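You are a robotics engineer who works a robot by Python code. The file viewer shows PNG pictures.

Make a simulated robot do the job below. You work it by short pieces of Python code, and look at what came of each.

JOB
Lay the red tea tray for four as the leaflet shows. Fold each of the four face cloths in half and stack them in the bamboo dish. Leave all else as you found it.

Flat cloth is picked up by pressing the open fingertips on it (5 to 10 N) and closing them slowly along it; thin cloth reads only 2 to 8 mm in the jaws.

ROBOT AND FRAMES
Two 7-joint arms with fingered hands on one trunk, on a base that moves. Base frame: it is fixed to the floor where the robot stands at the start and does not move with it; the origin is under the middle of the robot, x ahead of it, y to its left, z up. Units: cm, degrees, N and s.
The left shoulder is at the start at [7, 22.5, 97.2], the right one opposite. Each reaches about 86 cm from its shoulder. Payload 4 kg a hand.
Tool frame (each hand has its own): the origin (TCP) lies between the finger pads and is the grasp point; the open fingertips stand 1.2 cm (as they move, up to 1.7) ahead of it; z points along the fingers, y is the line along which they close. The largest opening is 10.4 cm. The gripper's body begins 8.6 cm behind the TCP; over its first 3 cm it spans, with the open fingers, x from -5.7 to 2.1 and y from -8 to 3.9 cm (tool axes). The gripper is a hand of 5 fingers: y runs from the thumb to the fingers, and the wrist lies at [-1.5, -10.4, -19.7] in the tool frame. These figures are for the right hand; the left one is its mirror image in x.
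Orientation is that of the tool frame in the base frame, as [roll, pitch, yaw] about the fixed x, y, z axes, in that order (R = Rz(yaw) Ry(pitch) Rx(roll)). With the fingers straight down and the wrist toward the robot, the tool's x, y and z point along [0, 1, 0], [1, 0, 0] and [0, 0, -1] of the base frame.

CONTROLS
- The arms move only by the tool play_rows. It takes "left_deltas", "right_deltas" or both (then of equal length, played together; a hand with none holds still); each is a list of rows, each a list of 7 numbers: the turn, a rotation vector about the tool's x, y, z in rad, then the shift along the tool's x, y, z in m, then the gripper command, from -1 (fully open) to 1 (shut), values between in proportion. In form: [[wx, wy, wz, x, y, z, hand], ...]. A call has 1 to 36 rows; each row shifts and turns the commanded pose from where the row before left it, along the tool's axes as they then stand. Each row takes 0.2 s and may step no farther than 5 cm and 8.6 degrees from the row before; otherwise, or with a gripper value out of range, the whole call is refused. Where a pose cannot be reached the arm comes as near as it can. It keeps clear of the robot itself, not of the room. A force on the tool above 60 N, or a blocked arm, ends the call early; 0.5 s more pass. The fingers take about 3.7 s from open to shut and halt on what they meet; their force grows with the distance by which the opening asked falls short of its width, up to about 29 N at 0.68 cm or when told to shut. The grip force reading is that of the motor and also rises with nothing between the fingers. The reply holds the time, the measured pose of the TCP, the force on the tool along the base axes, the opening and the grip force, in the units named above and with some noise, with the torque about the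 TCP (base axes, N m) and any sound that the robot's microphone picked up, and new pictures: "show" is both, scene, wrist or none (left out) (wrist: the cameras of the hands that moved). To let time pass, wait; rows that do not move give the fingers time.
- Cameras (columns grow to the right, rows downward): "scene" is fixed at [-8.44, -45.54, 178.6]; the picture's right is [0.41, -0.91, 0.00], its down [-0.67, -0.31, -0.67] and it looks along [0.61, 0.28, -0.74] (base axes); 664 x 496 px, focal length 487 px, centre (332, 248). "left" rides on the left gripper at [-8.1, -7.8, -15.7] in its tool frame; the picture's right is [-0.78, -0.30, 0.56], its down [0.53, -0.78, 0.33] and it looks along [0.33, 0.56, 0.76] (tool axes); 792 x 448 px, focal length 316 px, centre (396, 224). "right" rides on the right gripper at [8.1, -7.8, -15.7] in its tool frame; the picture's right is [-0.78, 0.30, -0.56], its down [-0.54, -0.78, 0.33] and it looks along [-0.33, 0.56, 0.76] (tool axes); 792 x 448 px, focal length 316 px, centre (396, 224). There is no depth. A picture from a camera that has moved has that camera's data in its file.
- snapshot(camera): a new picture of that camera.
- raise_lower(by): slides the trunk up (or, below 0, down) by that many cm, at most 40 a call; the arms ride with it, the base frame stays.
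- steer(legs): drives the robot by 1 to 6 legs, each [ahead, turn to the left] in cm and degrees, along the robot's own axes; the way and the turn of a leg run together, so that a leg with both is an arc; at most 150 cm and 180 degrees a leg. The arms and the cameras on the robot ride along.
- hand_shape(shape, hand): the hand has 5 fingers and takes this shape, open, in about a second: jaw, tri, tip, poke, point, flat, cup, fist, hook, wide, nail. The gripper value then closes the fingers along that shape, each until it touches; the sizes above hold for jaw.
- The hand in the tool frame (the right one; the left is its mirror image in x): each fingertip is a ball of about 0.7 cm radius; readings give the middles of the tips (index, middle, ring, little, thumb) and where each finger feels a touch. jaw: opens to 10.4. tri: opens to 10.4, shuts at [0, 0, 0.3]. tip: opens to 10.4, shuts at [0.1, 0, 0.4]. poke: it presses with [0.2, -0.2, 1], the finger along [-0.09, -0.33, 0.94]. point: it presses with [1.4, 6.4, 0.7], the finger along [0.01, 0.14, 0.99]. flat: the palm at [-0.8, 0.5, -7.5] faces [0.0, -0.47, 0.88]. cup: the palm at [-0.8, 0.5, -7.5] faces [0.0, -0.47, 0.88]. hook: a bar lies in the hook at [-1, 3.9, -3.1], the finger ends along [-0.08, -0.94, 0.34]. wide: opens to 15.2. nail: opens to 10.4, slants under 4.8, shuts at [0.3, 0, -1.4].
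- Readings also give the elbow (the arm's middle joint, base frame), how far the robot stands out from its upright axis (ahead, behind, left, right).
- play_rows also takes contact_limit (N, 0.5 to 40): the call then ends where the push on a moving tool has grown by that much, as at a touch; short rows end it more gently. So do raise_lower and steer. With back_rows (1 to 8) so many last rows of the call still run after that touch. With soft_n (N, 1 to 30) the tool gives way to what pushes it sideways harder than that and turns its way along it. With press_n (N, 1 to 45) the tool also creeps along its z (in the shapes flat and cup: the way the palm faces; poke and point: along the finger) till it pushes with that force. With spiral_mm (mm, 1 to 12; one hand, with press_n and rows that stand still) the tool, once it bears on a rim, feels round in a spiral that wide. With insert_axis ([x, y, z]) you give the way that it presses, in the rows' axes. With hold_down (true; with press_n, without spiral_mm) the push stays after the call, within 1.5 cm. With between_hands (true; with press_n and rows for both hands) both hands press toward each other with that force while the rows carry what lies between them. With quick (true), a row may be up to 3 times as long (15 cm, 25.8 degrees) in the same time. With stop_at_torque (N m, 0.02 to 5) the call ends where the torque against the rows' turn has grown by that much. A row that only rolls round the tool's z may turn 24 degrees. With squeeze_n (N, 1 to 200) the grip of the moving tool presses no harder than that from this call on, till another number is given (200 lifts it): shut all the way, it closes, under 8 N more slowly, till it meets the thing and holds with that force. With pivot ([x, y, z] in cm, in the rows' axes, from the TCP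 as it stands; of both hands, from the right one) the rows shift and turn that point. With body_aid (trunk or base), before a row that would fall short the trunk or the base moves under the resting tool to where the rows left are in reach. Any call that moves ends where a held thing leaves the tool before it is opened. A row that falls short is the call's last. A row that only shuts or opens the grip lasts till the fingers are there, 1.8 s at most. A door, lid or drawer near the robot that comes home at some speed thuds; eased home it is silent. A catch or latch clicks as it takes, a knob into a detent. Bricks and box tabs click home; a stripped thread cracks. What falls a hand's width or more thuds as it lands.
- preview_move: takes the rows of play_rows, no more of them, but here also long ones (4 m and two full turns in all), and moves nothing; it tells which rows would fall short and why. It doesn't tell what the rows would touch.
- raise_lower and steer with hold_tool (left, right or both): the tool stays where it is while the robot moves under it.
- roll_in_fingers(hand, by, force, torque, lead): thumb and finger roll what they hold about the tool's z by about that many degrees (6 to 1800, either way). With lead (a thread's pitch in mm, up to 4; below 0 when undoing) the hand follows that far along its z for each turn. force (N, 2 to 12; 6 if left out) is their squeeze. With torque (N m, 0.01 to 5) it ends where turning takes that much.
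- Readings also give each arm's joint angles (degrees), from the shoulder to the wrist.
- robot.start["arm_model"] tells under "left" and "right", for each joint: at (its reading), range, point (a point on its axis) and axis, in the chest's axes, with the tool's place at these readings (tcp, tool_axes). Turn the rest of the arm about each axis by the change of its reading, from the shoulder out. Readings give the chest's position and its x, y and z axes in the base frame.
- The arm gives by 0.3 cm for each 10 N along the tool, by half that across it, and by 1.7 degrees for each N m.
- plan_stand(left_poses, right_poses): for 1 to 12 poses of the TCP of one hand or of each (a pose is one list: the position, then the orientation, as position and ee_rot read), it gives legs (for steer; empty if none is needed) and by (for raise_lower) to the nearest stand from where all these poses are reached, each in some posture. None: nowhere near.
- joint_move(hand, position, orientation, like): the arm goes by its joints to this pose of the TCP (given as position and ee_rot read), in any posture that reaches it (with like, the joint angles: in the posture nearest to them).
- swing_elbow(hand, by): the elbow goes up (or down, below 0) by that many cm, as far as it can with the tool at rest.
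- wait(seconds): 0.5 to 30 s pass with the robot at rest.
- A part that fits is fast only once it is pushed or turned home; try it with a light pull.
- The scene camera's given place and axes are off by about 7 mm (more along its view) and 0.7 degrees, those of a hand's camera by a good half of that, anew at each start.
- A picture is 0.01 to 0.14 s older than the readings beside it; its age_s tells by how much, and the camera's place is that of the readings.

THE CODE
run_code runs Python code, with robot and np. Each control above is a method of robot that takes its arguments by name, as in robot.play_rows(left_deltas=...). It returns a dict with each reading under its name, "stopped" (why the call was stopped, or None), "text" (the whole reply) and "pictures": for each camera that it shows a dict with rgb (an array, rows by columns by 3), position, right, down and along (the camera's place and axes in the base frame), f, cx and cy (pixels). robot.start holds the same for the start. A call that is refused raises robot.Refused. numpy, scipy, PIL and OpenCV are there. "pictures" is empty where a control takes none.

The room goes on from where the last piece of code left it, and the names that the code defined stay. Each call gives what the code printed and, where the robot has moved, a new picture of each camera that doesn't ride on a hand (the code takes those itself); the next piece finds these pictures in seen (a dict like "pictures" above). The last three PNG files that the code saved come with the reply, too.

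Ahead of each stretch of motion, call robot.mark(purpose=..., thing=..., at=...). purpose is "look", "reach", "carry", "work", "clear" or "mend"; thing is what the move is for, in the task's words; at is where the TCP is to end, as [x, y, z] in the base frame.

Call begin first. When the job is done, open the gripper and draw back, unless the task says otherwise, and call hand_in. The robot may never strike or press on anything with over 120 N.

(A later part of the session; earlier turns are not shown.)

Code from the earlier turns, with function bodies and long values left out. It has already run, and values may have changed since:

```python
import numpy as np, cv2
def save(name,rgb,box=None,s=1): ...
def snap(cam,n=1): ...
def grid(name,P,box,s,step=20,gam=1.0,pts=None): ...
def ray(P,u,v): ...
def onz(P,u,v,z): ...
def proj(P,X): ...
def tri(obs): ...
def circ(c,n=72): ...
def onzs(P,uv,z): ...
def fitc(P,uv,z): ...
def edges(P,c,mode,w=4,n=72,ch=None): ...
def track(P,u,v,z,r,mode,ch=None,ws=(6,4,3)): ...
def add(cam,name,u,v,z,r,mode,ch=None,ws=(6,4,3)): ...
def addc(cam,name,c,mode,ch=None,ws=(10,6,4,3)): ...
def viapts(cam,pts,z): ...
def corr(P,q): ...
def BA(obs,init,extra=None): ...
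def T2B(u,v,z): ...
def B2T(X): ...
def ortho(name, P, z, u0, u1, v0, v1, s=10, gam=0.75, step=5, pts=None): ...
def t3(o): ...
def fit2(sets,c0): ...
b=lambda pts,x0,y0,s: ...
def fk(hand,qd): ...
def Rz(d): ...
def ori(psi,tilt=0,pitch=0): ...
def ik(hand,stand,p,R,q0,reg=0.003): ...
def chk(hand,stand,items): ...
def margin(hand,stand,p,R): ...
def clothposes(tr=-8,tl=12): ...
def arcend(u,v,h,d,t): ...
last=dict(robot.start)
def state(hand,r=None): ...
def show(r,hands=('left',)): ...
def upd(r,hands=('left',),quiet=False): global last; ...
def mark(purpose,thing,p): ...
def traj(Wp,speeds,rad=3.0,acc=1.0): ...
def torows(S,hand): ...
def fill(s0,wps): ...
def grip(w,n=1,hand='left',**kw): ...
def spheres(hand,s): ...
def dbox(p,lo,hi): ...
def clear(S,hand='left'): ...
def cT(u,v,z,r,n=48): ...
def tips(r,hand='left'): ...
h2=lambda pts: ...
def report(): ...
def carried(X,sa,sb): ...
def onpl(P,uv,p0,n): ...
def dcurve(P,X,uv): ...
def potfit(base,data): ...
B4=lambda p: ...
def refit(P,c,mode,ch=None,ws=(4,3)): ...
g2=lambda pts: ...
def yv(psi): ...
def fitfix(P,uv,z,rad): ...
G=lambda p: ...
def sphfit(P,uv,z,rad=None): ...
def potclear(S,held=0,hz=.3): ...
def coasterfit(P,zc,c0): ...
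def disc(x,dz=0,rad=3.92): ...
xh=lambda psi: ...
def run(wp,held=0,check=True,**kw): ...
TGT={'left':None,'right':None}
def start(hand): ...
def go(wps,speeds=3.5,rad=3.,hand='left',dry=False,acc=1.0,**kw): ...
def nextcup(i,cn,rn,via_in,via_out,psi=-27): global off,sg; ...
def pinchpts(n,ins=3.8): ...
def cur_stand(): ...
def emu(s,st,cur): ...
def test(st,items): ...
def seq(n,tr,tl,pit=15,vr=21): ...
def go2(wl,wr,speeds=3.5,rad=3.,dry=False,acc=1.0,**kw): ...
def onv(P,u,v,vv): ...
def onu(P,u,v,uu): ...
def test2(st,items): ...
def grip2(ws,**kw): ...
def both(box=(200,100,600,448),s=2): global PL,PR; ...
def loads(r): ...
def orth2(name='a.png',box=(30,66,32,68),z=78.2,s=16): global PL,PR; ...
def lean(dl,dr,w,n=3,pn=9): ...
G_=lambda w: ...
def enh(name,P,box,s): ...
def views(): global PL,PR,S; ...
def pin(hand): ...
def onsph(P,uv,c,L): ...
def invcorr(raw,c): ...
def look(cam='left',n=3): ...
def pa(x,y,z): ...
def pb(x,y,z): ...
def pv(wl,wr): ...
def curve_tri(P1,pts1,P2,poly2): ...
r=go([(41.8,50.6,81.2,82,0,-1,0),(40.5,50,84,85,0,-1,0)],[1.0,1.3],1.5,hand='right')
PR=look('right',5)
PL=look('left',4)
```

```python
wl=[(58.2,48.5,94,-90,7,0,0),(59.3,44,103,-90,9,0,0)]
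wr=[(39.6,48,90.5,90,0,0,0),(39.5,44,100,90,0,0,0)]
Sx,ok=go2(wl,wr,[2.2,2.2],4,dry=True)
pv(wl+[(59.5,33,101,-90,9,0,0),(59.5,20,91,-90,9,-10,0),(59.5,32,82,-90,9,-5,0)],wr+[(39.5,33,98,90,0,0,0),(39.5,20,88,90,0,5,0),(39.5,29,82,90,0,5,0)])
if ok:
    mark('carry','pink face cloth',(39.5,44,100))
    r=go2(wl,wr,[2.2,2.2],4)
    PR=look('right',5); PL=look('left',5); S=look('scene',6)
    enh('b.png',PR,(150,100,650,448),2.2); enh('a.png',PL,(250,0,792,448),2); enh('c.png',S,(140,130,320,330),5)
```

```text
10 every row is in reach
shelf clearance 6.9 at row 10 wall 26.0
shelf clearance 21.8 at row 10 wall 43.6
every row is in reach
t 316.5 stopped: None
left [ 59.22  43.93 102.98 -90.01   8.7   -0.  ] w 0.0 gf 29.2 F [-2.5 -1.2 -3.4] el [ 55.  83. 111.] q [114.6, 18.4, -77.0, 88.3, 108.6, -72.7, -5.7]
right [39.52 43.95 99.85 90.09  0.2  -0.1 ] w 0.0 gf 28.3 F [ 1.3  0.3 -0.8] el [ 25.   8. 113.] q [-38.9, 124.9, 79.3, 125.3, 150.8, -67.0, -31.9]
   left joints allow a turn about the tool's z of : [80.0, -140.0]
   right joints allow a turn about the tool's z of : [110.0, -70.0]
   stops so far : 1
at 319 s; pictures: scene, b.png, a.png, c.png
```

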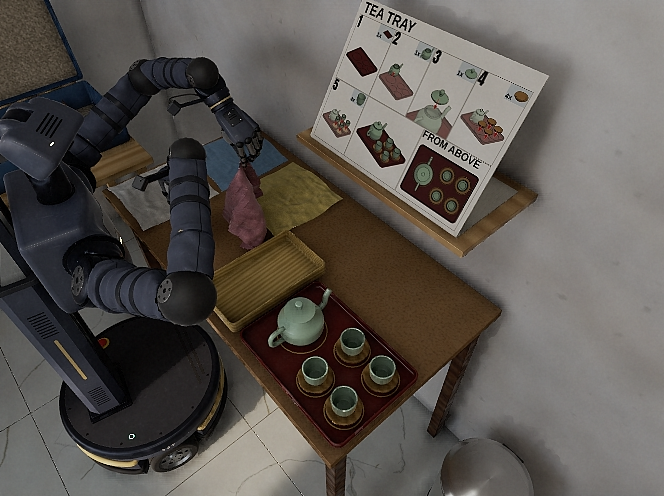

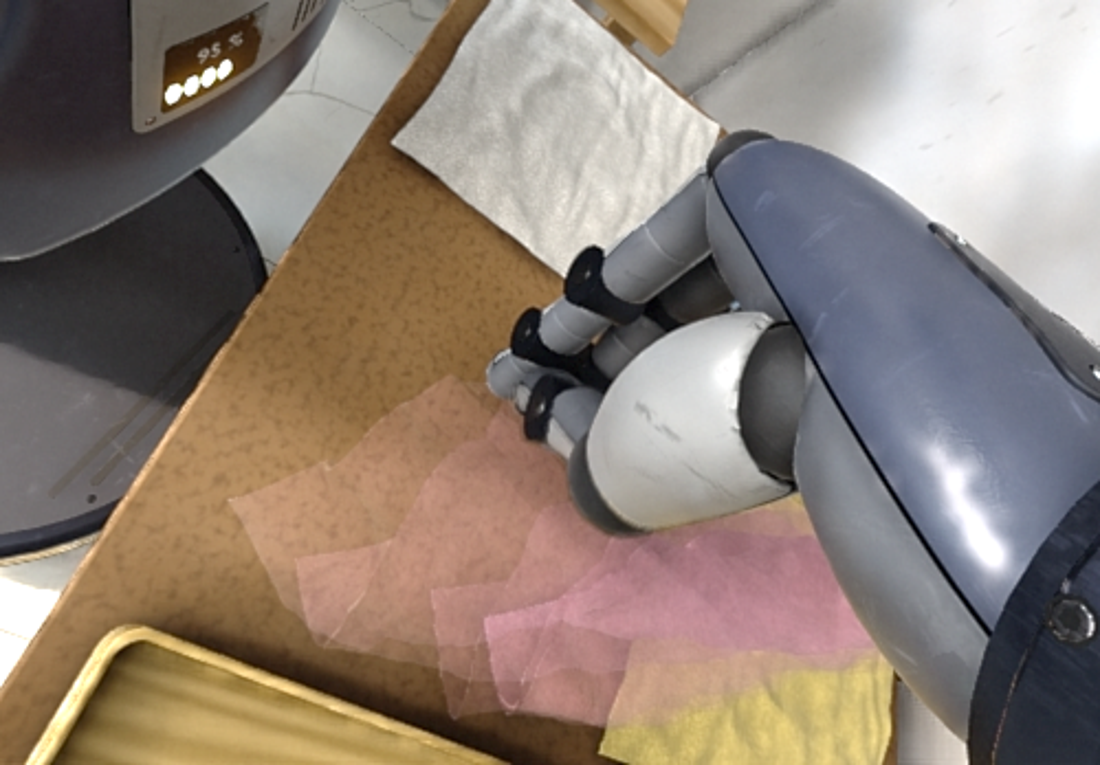

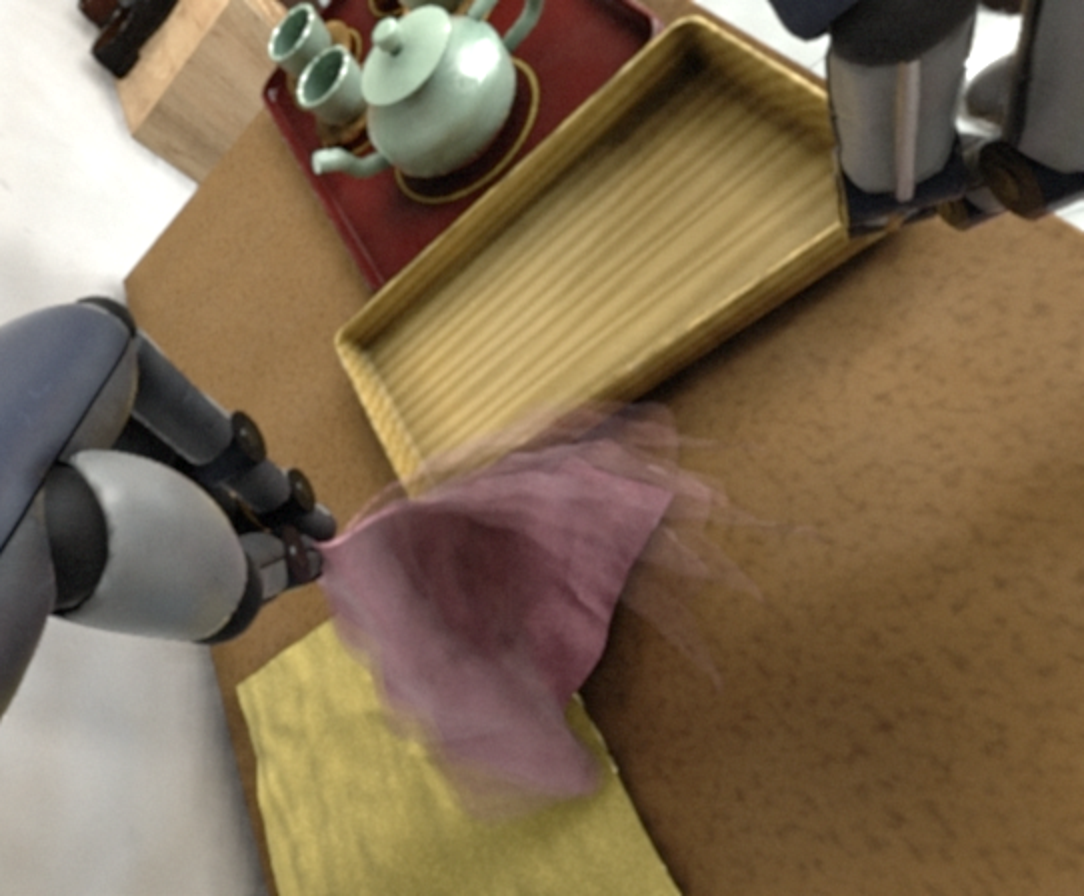

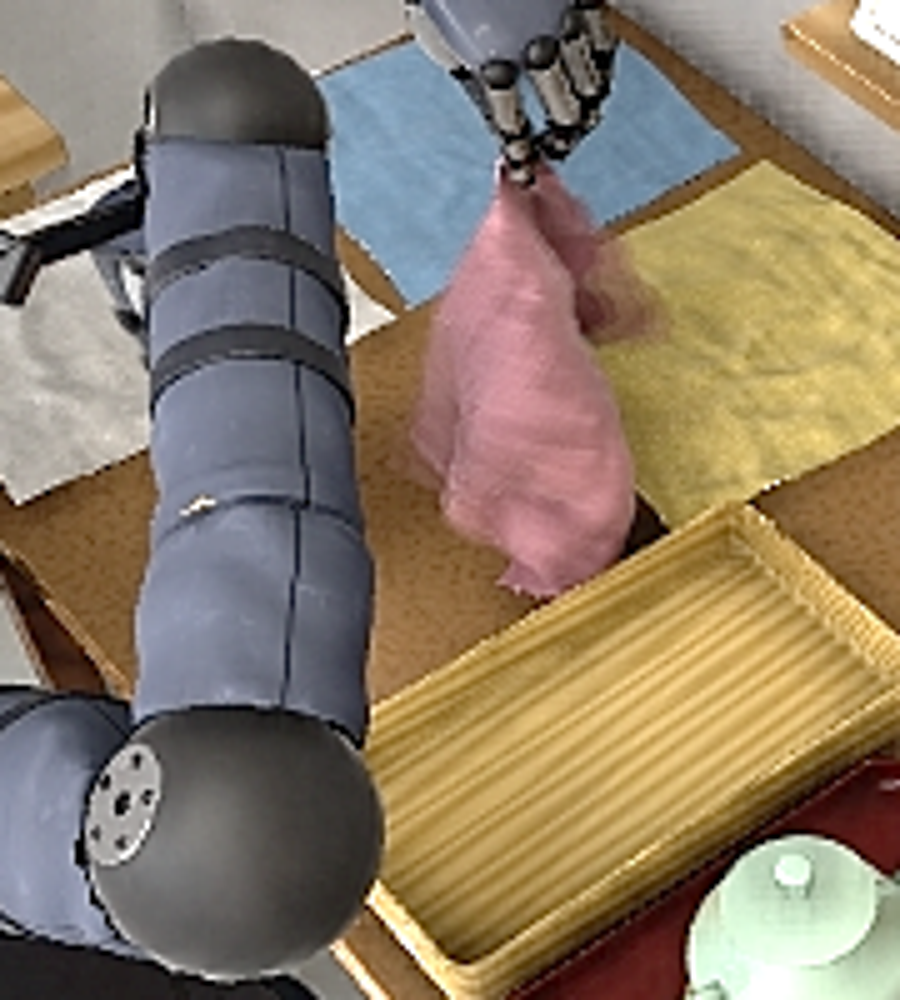

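```python
r=robot.wait(seconds=1.0); upd(r,('left','right'))
PR=look('right',4); PL=look('left',4); S=look('scene',6)
grid('b.png',PR,(330,280,600,448),4,step=20,gam=.6); grid('a.png',PL,(380,170,640,430),3.6,step=20,gam=.6); grid('c.png',S,(205,150,290,260),9,step=10,gam=.6)
```

```text
t 322.4 stopped: None
left [ 59.26  43.96 102.97 -90.01   8.7   -0.  ] w 0.0 gf 29.0 F [-1.  -0.9 -3.3] el [ 55.  83. 111.] q [114.5, 18.4, -77.0, 88.3, 108.5, -72.7, -5.7]
right [39.47 43.98 99.8  89.99  0.2  -0.1 ] w 0.0 gf 3.2 F [-0.1  0.5 -0.9] el [ 25.   8. 113.] q [-38.9, 124.9, 79.3, 125.4, 150.8, -67.0, -31.8]
   left_mean force : [-1.34, -0.4, -3.23]
   right_mean force : [0.12, 0.49, -0.85]
   stops so far : 1
at 323 s; pictures: scene, b.png, a.png, c.png
```

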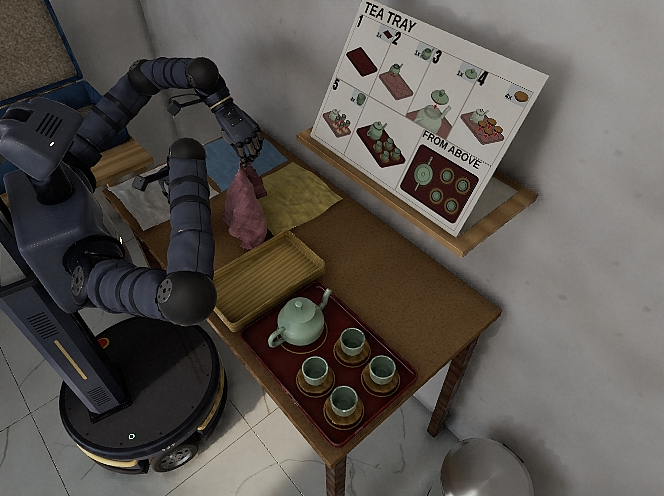

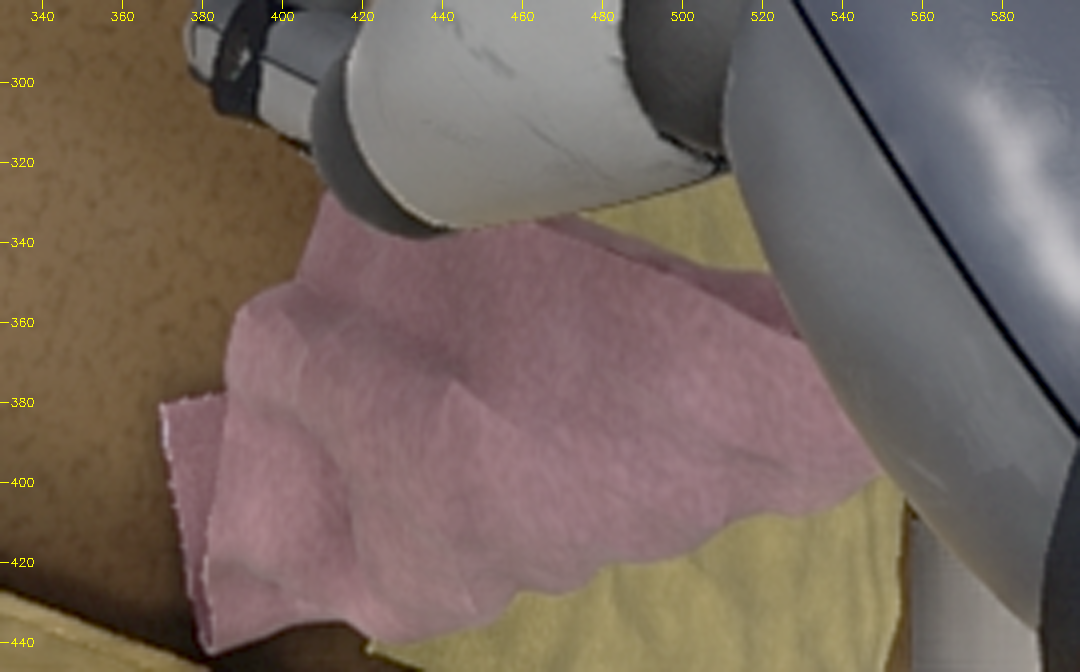

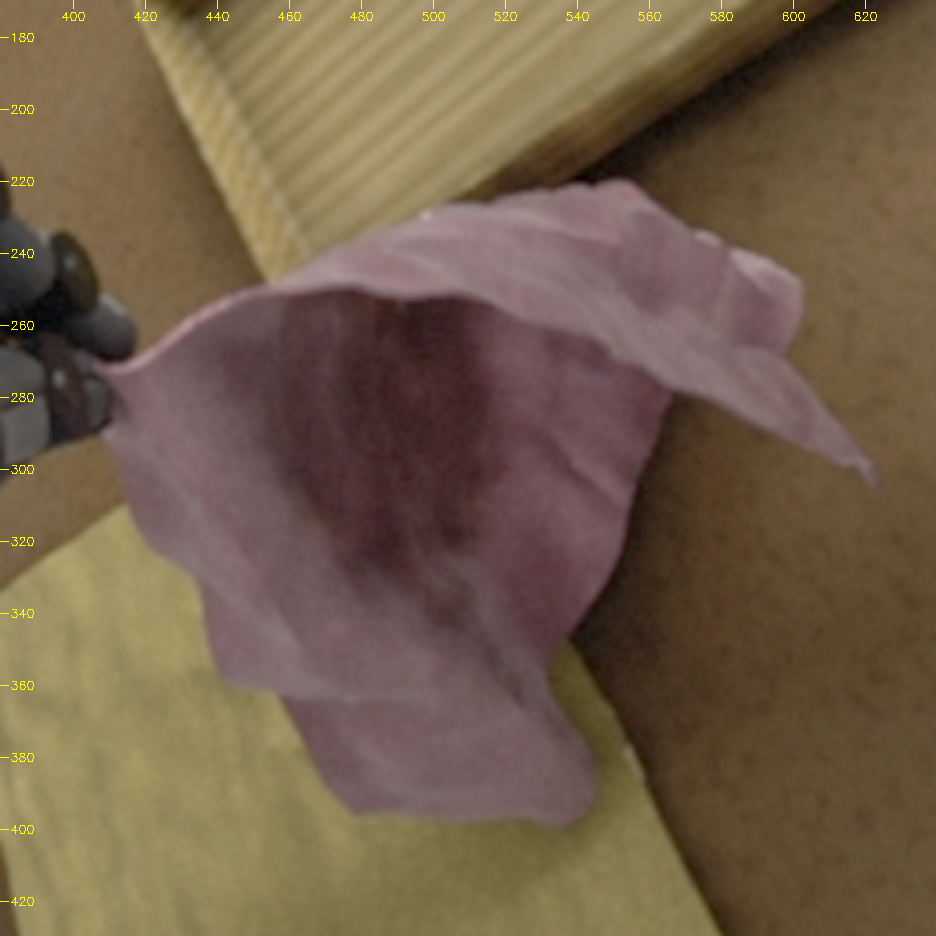

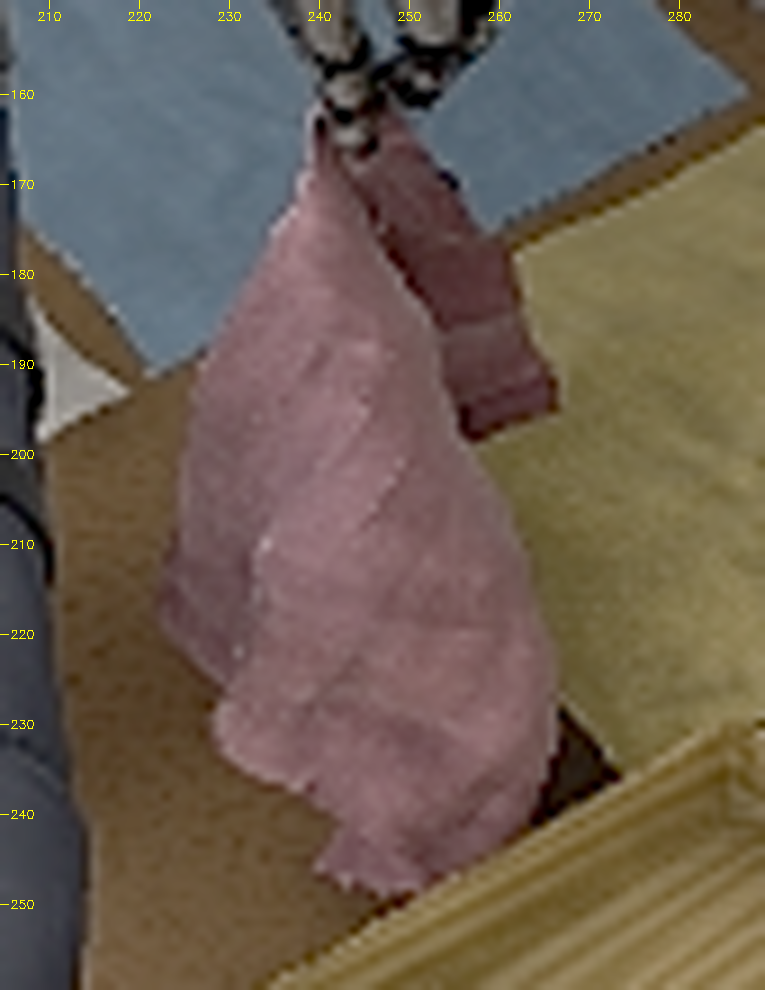

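```python
print('corner',t3([(PL,624,305),(S,222.5,218)]))
print('low corner',t3([(S,239.5,245.5),(PR,370,381)]))
def curve_tri(P1,pts1,P2,poly2,z0=77.5,z1=104):
    poly2=np.array(poly2,float); D=np.vstack([np.linspace(a,b_,30) for a,b_ in zip(poly2[:-1],poly2[1:])]); out=[]
    for p in pts1:
        zs=np.arange(z0,z1,.05); ds=[np.linalg.norm(D-np.ravel(proj(P2,onz(P1,*p,z)))[:2],axis=1).min() for z in zs]; i=int(np.argmin(ds))
        X=B2T(onz(P1,*p,zs[i])); out.append(X); print(p,X.round(1),round(ds[i],2))
    return np.array(out)
print('left edge')
E1=curve_tri(S,[(223,213),(224,207),(225,200),(226.3,192),(229,186),(233,179),(238,170)],PL,[(624,305),(600,293),(565,276),(540,263),(510,251),(480,249),(450,251),(415,273)])
print('near edge')
E2=curve_tri(S,[(225,221),(229,225),(228.5,230),(232,235)],PL,[(624,305),(610,286),(597,269),(602,255),(600,246),(580,236)],77.5,90)
E2=curve_tri(PR,[(411,329),(404,349),(390,356),(386,375),(384,400)],PL,[(624,305),(610,286),(597,269),(602,255),(600,246),(580,236),(553,220)],77.5,90)
```

```text
corner (array([51.9, 48.5, 84.2]), [array([-0.8,  0.1]), array([-0.2,  0.1])])
low corner (array([51.7, 41.3, 78.8]), [array([-0.2,  0.3]), array([0.9, 0.2])])
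left edge
(223, 213) [52.1 47.9 86.4] 0.23
(224, 207) [52.5 47.2 88.9] 0.43
(225, 200) [52.9 46.5 91.6] 0.32
(226.3, 192) [53.4 45.7 94.7] 0.13
(229, 186) [54.  44.8 97. ] 0.31
(233, 179) [55.2 44.1 99.1] 0.39
(238, 170) [ 56.9  44.  101.1] 0.73
near edge
(225, 221) [51.8 47.  84.2] 0.1
(229, 225) [50.8 42.9 86.3] 0.33
(228.5, 230) [52.  46.6 80.8] 0.19
(232, 235) [51.5 44.  81.1] 0.14
(411, 329) [51.8 47.4 84.1] 0.14
(404, 349) [51.4 44.8 84.4] 0.07
(390, 356) [51.9 44.3 81.1] 0.07
(386, 375) [51.  41.9 82.9] 0.17
(384, 400) [51.9 39.6 82.5] 0.16
at 323 s; pictures: none, as the robot has not moved
```

```python
wl=[(58,45,107,-65,6,0,0),(57,46,109.5,10,0,0,0)]
wr=[(40.5,40,98,95,-12,0,3),(43,35,95,100,-40,0,5)]
Sx,ok=go2(wl,wr,[2.0,2.6],4,dry=True,acc=.5)
if ok:
    mark('mend','pink face cloth',(57,46,109.5))
    r=go2(wl,wr,[2.0,2.6],4,acc=.5)
    r=robot.wait(seconds=1.5); upd(r,('left','right'),quiet=True)
    PR=look('right',3); PL=look('left',3); S=look('scene',5)
    grid('b.png',PR,(200,100,700,448),2.2,step=20,gam=.6); grid('a.png',PL,(330,150,700,448),2.8,step=20,gam=.6); grid('c.png',S,(190,120,300,280),6.5,step=10,gam=.6)
```

```text
25 every row is in reach
shelf clearance 6.9 at row 1 wall 24.7
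shelf clearance 21.8 at row 0 wall 45.0
t 328.1 stopped: None
left [ 56.96  45.88 109.48   9.89   0.     0.1 ] w 0.0 gf 29.1 F [ 0.1 -0.4 -1.7] el [ 44.  76. 124.] q [143.6, 3.1, -96.2, 80.3, 106.1, -99.9, 92.2]
right [ 42.98  35.    94.87 100.29 -39.8    0.3 ] w 4.95 gf 0.0 F [-0.   1.   0.9] el [13.  3. 99.] q [-41.5, 91.5, 76.7, 141.0, 130.6, -59.5, -67.8]
   left joints allow a turn about the tool's z of : [160.0, -40.0]
   right joints allow a turn about the tool's z of : [10.0, -140.0]
   stops so far : 1
at 331 s; pictures: scene, b.png, a.png, c.png
```

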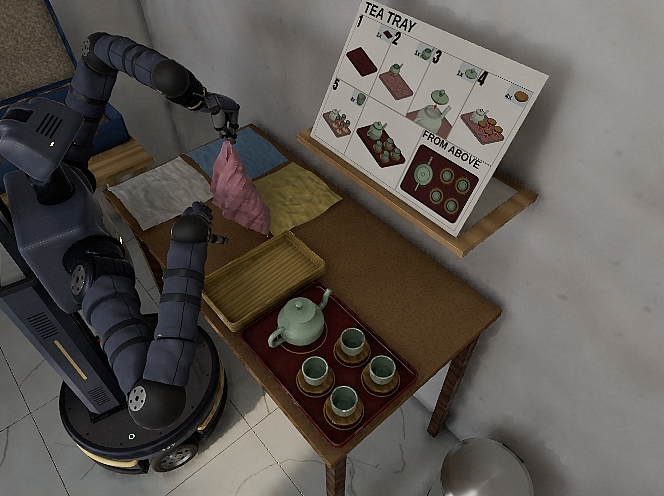

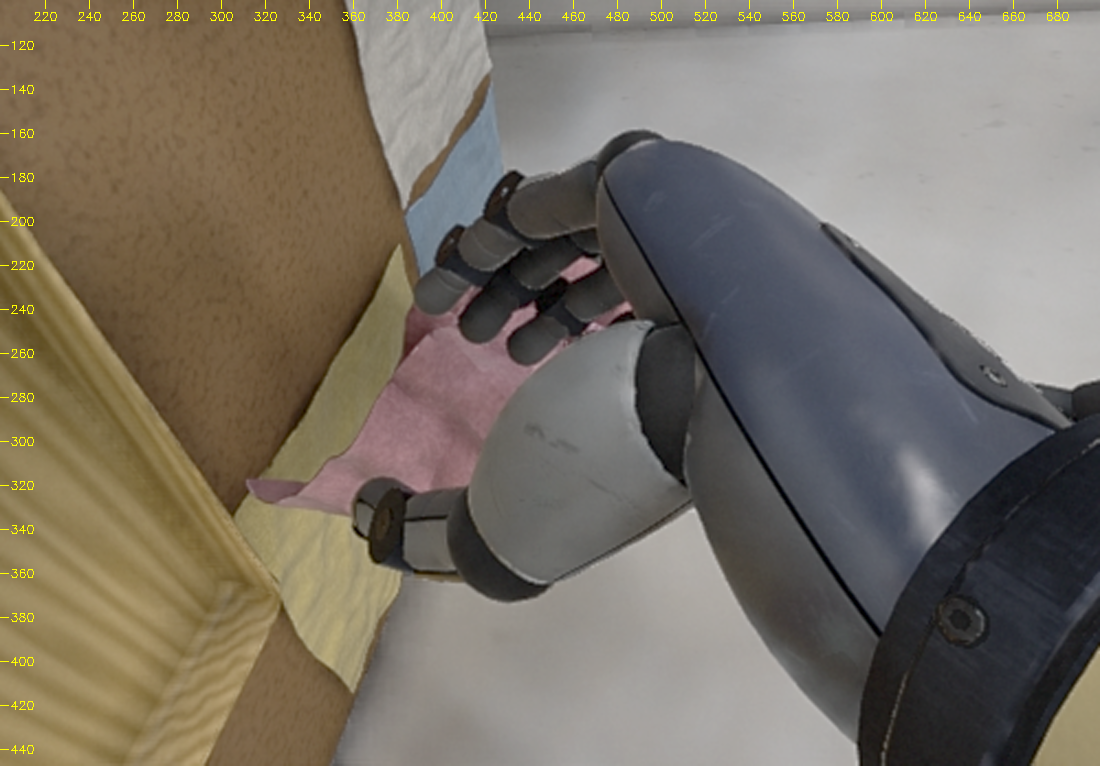

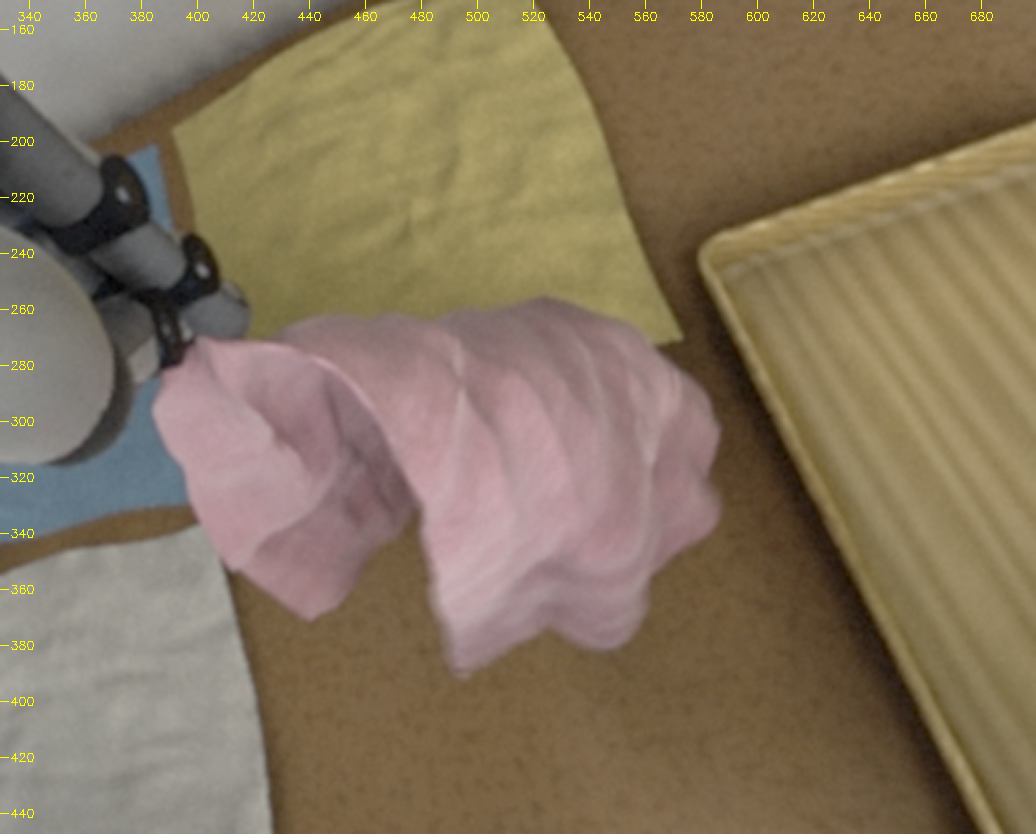

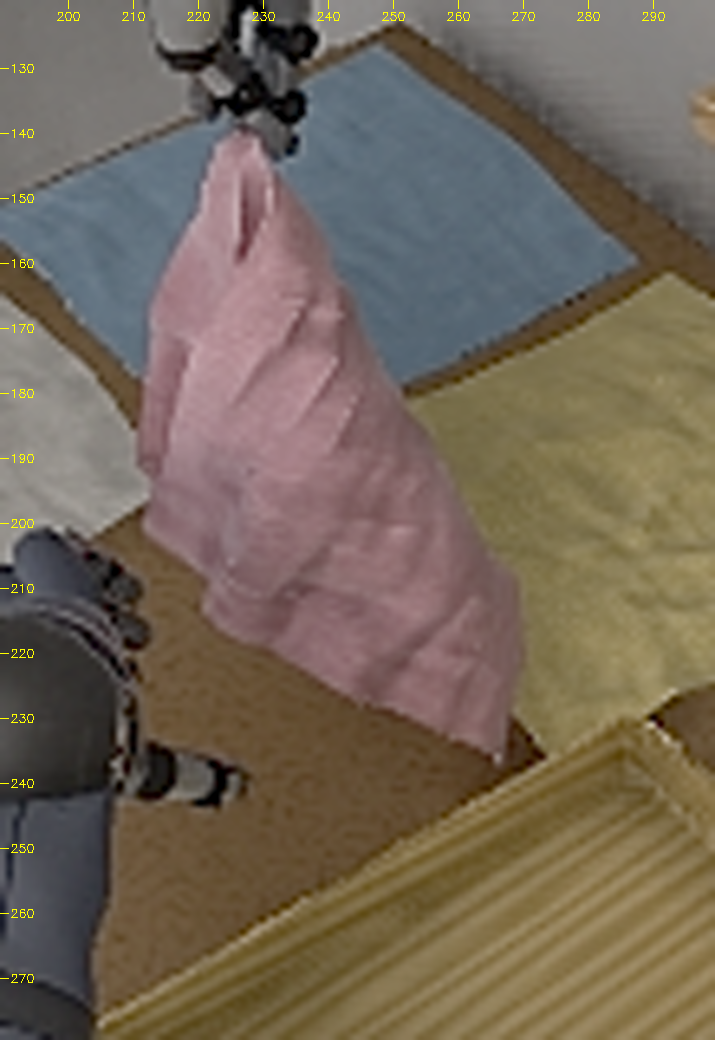

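```python
r=robot.wait(seconds=1.0); upd(r,('left','right'),quiet=True)
PL=look('left',1); S=look('scene',4); PL2=look('left',1); PR=look('right',2)
grid('a.png',PL,(430,280,600,410),6,step=10,gam=.6); grid('b.png',PL2,(430,280,600,410),6,step=10,gam=.6); grid('c.png',S,(200,160,250,230),14,step=5,gam=.6)
print('corner',t3([(PL,495,391),(S,211.5,201)]))
```

```text
corner (array([49.6, 47.6, 92.5]), [array([-0.1,  0.5]), array([0.2, 0. ])])
at 333 s; pictures: scene, a.png, b.png, c.png
```

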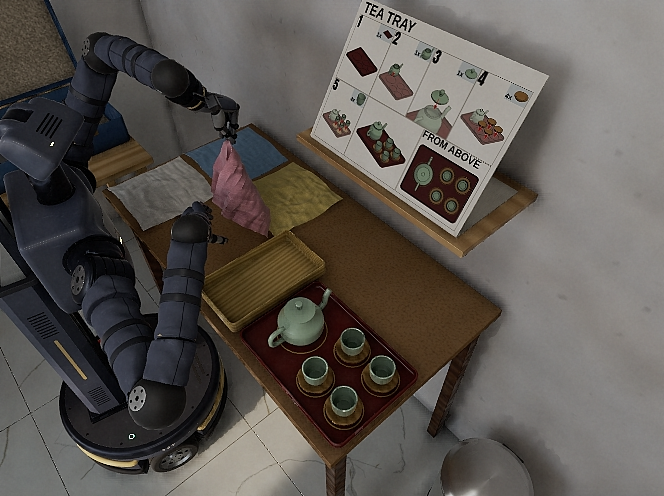

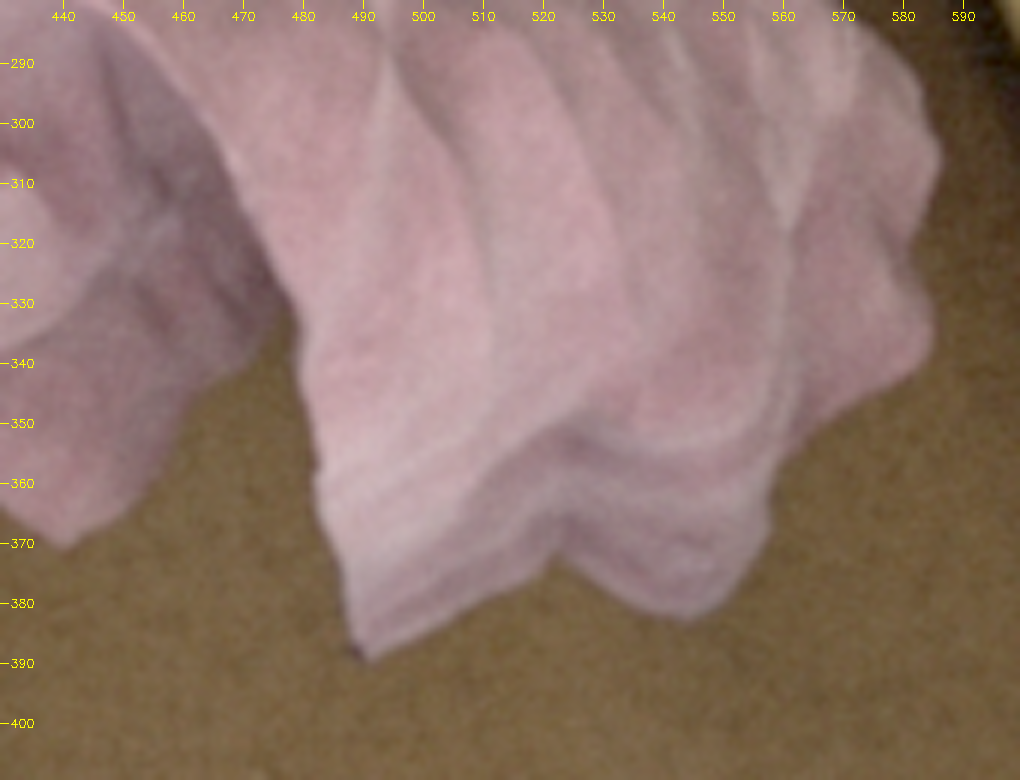

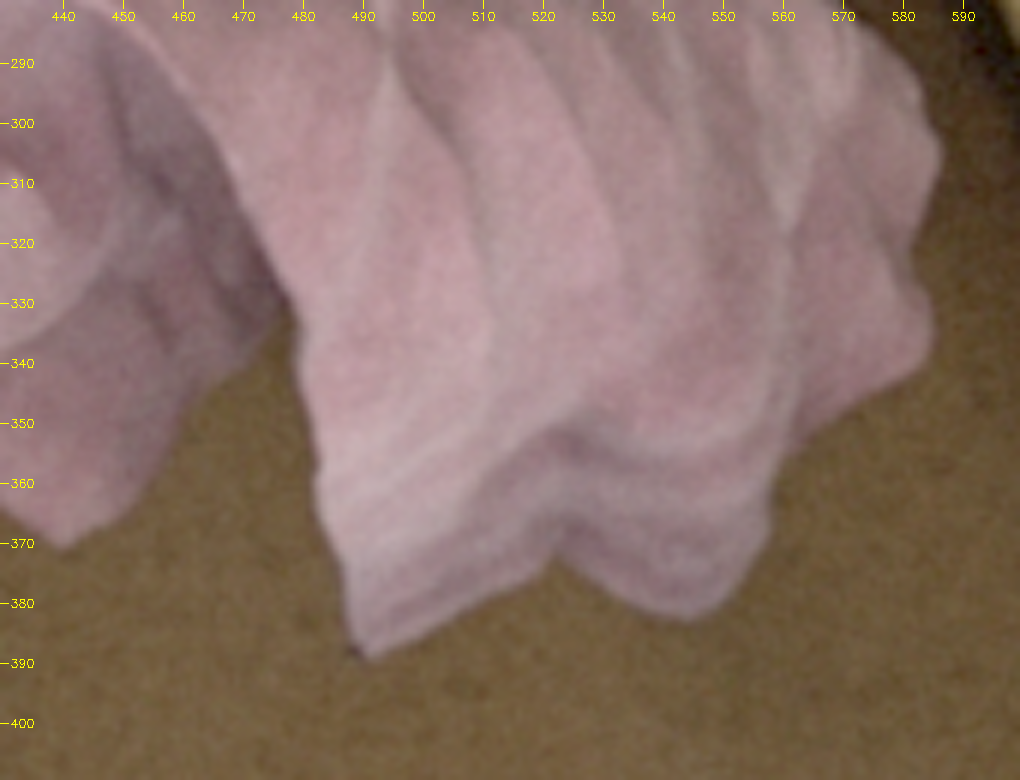

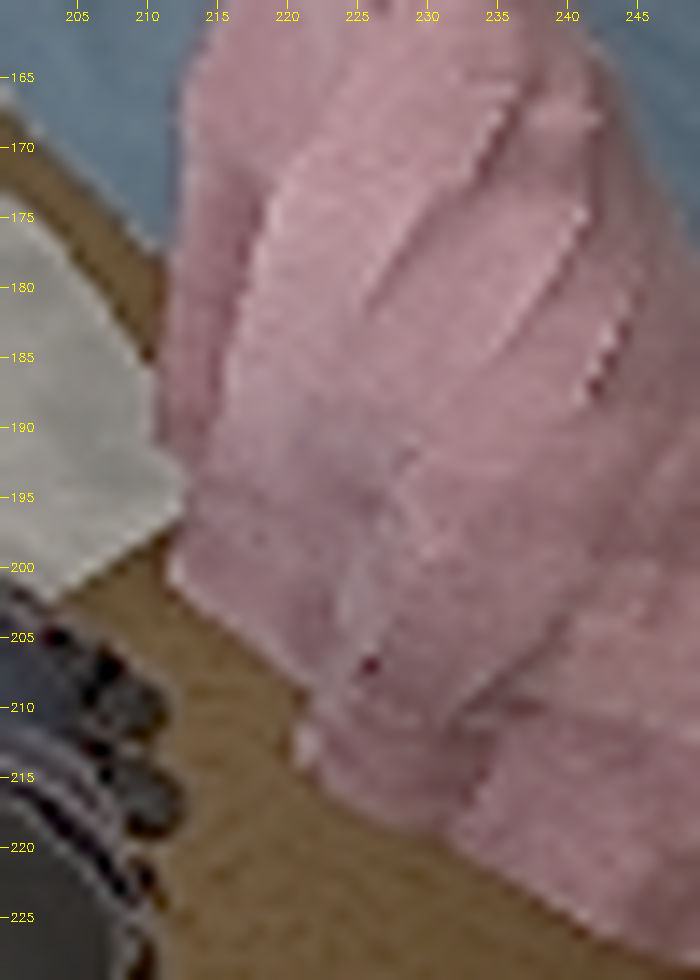

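```python
print('corner',t3([(PL,490,389.5),(S,211.5,200.5)]))
print('notch',t3([(PL,523,372),(S,221.8,209)]))
print('left edge'); E1=curve_tri(S,[(212.7,195),(214.5,190),(215.7,185),(217,179),(219,173),(224,165)],PL,[(490,389.5),(486,374),(482,360),(479,335),(474,320),(464,300),(448,283)],80,108)
print('near edge'); E2=curve_tri(S,[(214,203),(217,205.5),(220,208),(220.7,213),(225,217.5),(231,219.5)],PL,[(490,389.5),(505,383),(523,372),(535,380),(545,383),(552,377),(558,366),(560,355)],80,100)
print(pin('left'))
grid('b.png',PR,(350,200,500,340),7,step=10,gam=.6,pts=[T2B(*x) for x in list(E1)+list(E2)] if False else None)
```

```text
corner (array([49.8, 48.1, 92.2]), [array([-0.1,  0.2]), array([0.1, 0. ])])
notch (array([50.8, 45. , 90.8]), [array([-0. ,  0.1]), array([ 0., -0.])])
left edge
(212.7, 195) [50.2 47.3 94.5] 0.06
(214.5, 190) [50.7 46.6 96.3] 0.27
(215.7, 185) [51.1 46.  98.2] 0.25
(217, 179) [ 51.4  45.2 100.4] 0.16
(219, 173) [ 51.9  44.4 102.5] 0.21
(224, 165) [ 53.2  43.4 104.9] 0.27
near edge
(214, 203) [50.  47.4 91.7] 0.24
(217, 205.5) [50.3 46.4 91.4] 0.21
(220, 208) [50.6 45.6 90.8] 0.24
(220.7, 213) [50.6 46.  88.7] 0.31
(225, 217.5) [50.1 42.7 89.8] 0.15
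(231, 219.5) [51.2 41.8 89. ] 0.13
[ 57.52204439  45.6873586  109.39910999]
at 333 s; pictures: b.png
```

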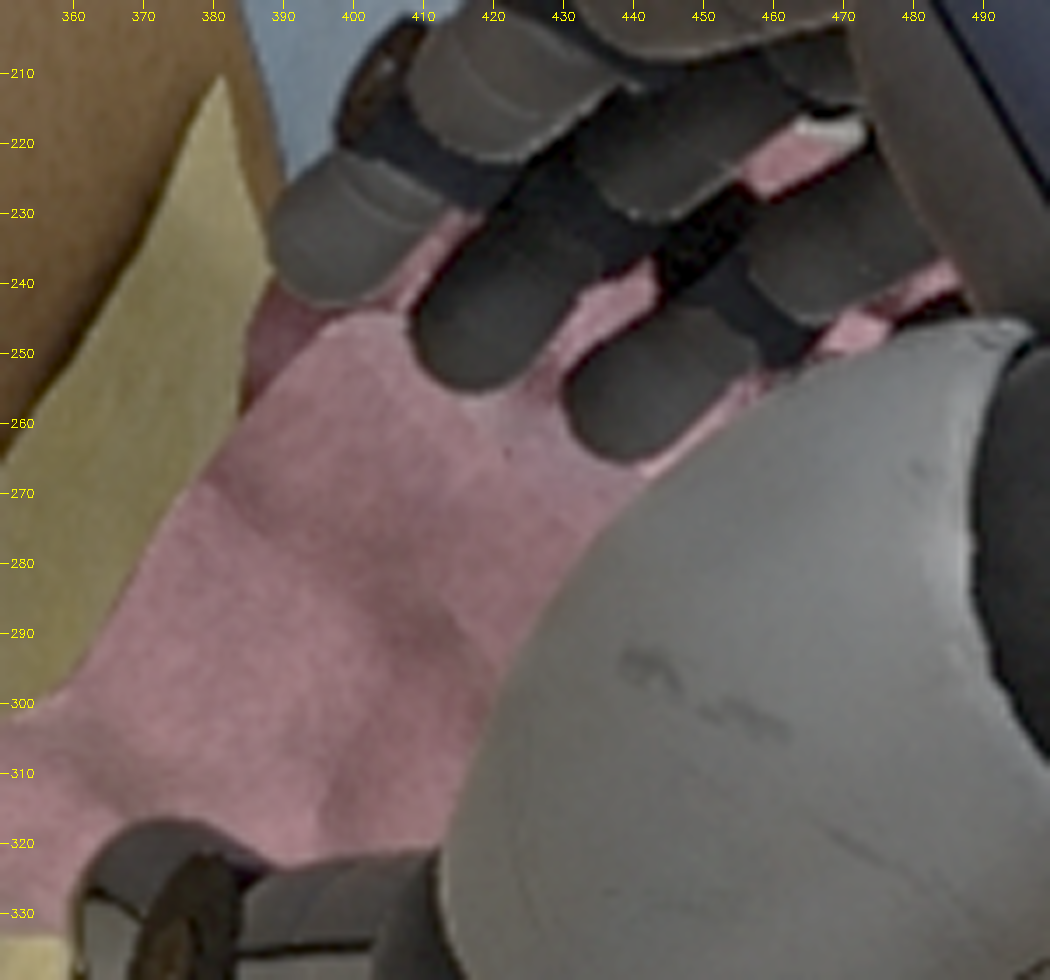

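```python
print('low corner',t3([(S,266,237),(PR,312,318)]))
print('other corner',t3([(S,211,192),(PL,440,370)]))
st=cur_stand(); qq=np.array(last['right_joint angles']); qn=qq.copy(); qn[0]+=180; qn[1]=180-qn[1]; qn[2]-=180
for p in [(50.3,46.5,93.3),(54,40,94),(58,42,94)]:
  for ps,tl in [(30,-30),(45,-35),(60,-35),(75,-40),(60,-20)]:
    o=[]
    for q0 in (qq,qn):
        qx,e,el,w_=ik('right',st,p,ori(ps,tl,0),q0); o.append((qx.round().astype(int).tolist(),round(e,1),el.round().astype(int).tolist()))
    print(p,ps,tl,o)
```

```text
low corner (array([59.1, 38.9, 79.4]), [array([-0.2, -0.4]), array([-1.1,  0.4])])
other corner (array([52.7, 53.9, 89.7]), [array([-0.2, -0. ]), array([ 0.2, -0.6])])
(50.3, 46.5, 93.3) 30 -30 [([-53, 145, 90, 139, 80, -83, 56], np.float64(2.2), [35, 15, 115]), ([142, 26, -103, 136, 84, -75, 61], np.float64(0.0), [33, 20, 121])]
(50.3, 46.5, 93.3) 45 -35 [([-53, 145, 90, 141, 76, -79, 45], np.float64(0.6), [36, 15, 114]), ([135, 32, -98, 141, 77, -73, 48], np.float64(0.0), [34, 16, 118])]
(50.3, 46.5, 93.3) 60 -35 [([-48, 138, 83, 142, 78, -62, 30], np.float64(0.1), [32, 12, 115]), ([131, 42, -96, 142, 78, -63, 30], np.float64(0.1), [32, 12, 115])]
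(50.3, 46.5, 93.3) 75 -40 [([-49, 132, 81, 142, 81, -51, 8], np.float64(0.8), [30, 10, 113]), ([128, 48, -96, 142, 80, -53, 8], np.float64(0.8), [30, 9, 112])]
(50.3, 46.5, 93.3) 60 -20 [([-41, 136, 73, 135, 97, -49, 18], np.float64(0.0), [29, 11, 116]), ([139, 44, -107, 135, 97, -49, 18], np.float64(0.0), [29, 11, 116])]
(54, 40, 94) 30 -30 [([-44, 140, 76, 134, 79, -75, 46], np.float64(0.0), [31, 13, 116]), ([136, 40, -104, 134, 80, -75, 46], np.float64(0.0), [31, 13, 116])]
(54, 40, 94) 45 -35 [([-48, 133, 79, 138, 76, -69, 31], np.float64(0.0), [30, 10, 113]), ([132, 47, -101, 138, 76, -69, 31], np.float64(0.0), [30, 10, 113])]
(54, 40, 94) 60 -35 [([-49, 126, 78, 137, 81, -57, 11], np.float64(0.0), [28, 8, 111]), ([131, 54, -102, 137, 81, -57, 11], np.float64(0.0), [28, 8, 111])]
(54, 40, 94) 75 -40 [([-49, 119, 76, 138, 87, -47, -12], np.float64(0.0), [25, 6, 109]), ([131, 61, -104, 138, 87, -47, -12], np.float64(0.0), [25, 6, 109])]
(54, 40, 94) 60 -20 [([-41, 127, 68, 128, 104, -50, -1], np.float64(0.0), [26, 8, 113]), ([139, 53, -112, 128, 104, -50, -1], np.float64(0.0), [26, 8, 113])]
(58, 42, 94) 30 -30 [([-53, 145, 81, 126, 75, -78, 44], np.float64(0.0), [36, 15, 114]), ([132, 34, -105, 126, 77, -73, 45], np.float64(0.0), [34, 15, 116])]
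(58, 42, 94) 45 -35 [([-52, 140, 79, 130, 73, -68, 30], np.float64(0.0), [34, 12, 114]), ([128, 40, -101, 130, 73, -68, 30], np.float64(0.0), [34, 12, 114])]
(58, 42, 94) 60 -35 [([-53, 133, 78, 130, 78, -56, 11], np.float64(0.0), [31, 10, 112]), ([128, 47, -102, 130, 78, -56, 11], np.float64(0.0), [31, 10, 112])]
(58, 42, 94) 75 -40 [([-53, 127, 77, 131, 83, -45, -10], np.float64(0.0), [29, 8, 110]), ([127, 53, -103, 131, 83, -45, -10], np.float64(0.0), [29, 8, 110])]
(58, 42, 94) 60 -20 [([-44, 135, 66, 121, 104, -47, -2], np.float64(0.0), [30, 11, 115]), ([136, 45, -114, 121, 104, -47, -2], np.float64(0.0), [30, 11, 115])]
at 333 s; pictures: none, as the robot has not moved
```

```python
wl=[(61,43,111,10,0,0,0)]
wr=[(48,42.5,96.0,58,-32,0,6.5)]
Sx,ok=go2(wl,wr,[2.2],4,dry=True,acc=.4)
pv(wl+wl,wr+[(54.8,42.6,95.1,58,-32,0,6.5)])
if ok:
    mark('mend','pink face cloth',(48,42.5,96))
    r=go2(wl,wr,[2.2],4,acc=.4)
    r=robot.wait(seconds=1.5); upd(r,('left','right'),quiet=True)
    PR=look('right',2); PL=look('left',2); S=look('scene',4)
    grid('b.png',PR,(280,150,560,400),4,step=10,gam=.6); grid('a.png',PL,(400,240,700,448),3.5,step=10,gam=.6); grid('c.png',S,(200,130,300,250),8,step=5,gam=.6)
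```

```text
15 right hand would fall short: row 6, 8, 10 (row 6: joint 4 at its end (1 is at the shoulder); short by 0.5 cm and 2.0 degrees; another posture of the arm reaches the last pose; with body_aid the robot looks for a place from which the rows are in reach)
shelf clearance 10.0 at row 15 wall 22.6
shelf clearance 21.1 at row 15 wall 37.2
right hand would fall short: row 1 (row 1: joint 4 at its end (1 is at the shoulder); short by 6.6 cm and 31.0 degrees; another posture of the arm reaches the last pose; with body_aid the robot looks for a place from which the rows are in reach)
at 333 s; pictures: scene
```

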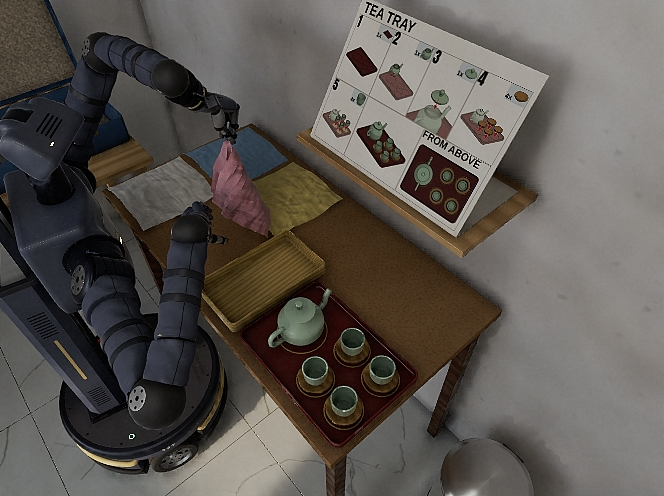

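```python
wl=[(60.5,44,111.2,10,0,0,0),(63,43,112,10,0,0,0)]
wr=[(47.5,37.5,96.5,82,-27,0,6),(50.3,42.5,97.0,58,-28,0,6.5)]
Sx,ok=go2(wl,wr,[2.2,2.2],4,dry=True,acc=.4)
pv(wl+wl[-1:],wr+[(56.8,42.6,96.1,58,-32,0,6.5)])
if ok:
    mark('mend','pink face cloth',(50.3,42.5,97))
    r=go2(wl,wr,[2.2,2.2],4,acc=.4)
    r=robot.wait(seconds=1.5); upd(r,('left','right'),quiet=True)
    PR=look('right',2); PL=look('left',2); S=look('scene',4)
    grid('b.png',PR,(280,150,560,400),4,step=10,gam=.6); grid('a.png',PL,(400,240,700,448),3.5,step=10,gam=.6); grid('c.png',S,(210,120,310,240),8,step=5,gam=.6)
```

```text
16 every row is in reach
shelf clearance 10.1 at row 16 wall 20.6
shelf clearance 18.6 at row 13 wall 34.5
every row is in reach
t 336.1 stopped: None
left [ 62.91  43.01 112.     9.79   0.1    0.1 ] w 0.0 gf 29.3 F [ 0.3 -0.1 -1.3] el [ 45.  71. 122.] q [139.6, -5.0, -97.9, 59.1, 101.5, -100.5, 78.9]
right [ 50.33  42.47  96.93  57.99 -28.1    0.1 ] w 6.33 gf 0.0 F [-0.6 -0.2  0.4] el [ 25.  10. 116.] q [-34.0, 130.0, 72.7, 135.9, 97.9, -54.7, 13.5]
   left joints allow a turn about the tool's z of : [130.0, -10.0]
   right joints allow a turn about the tool's z of : [30.0, -80.0]
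   stops so far : 1
at 338 s; pictures: scene, b.png, a.png, c.png
```

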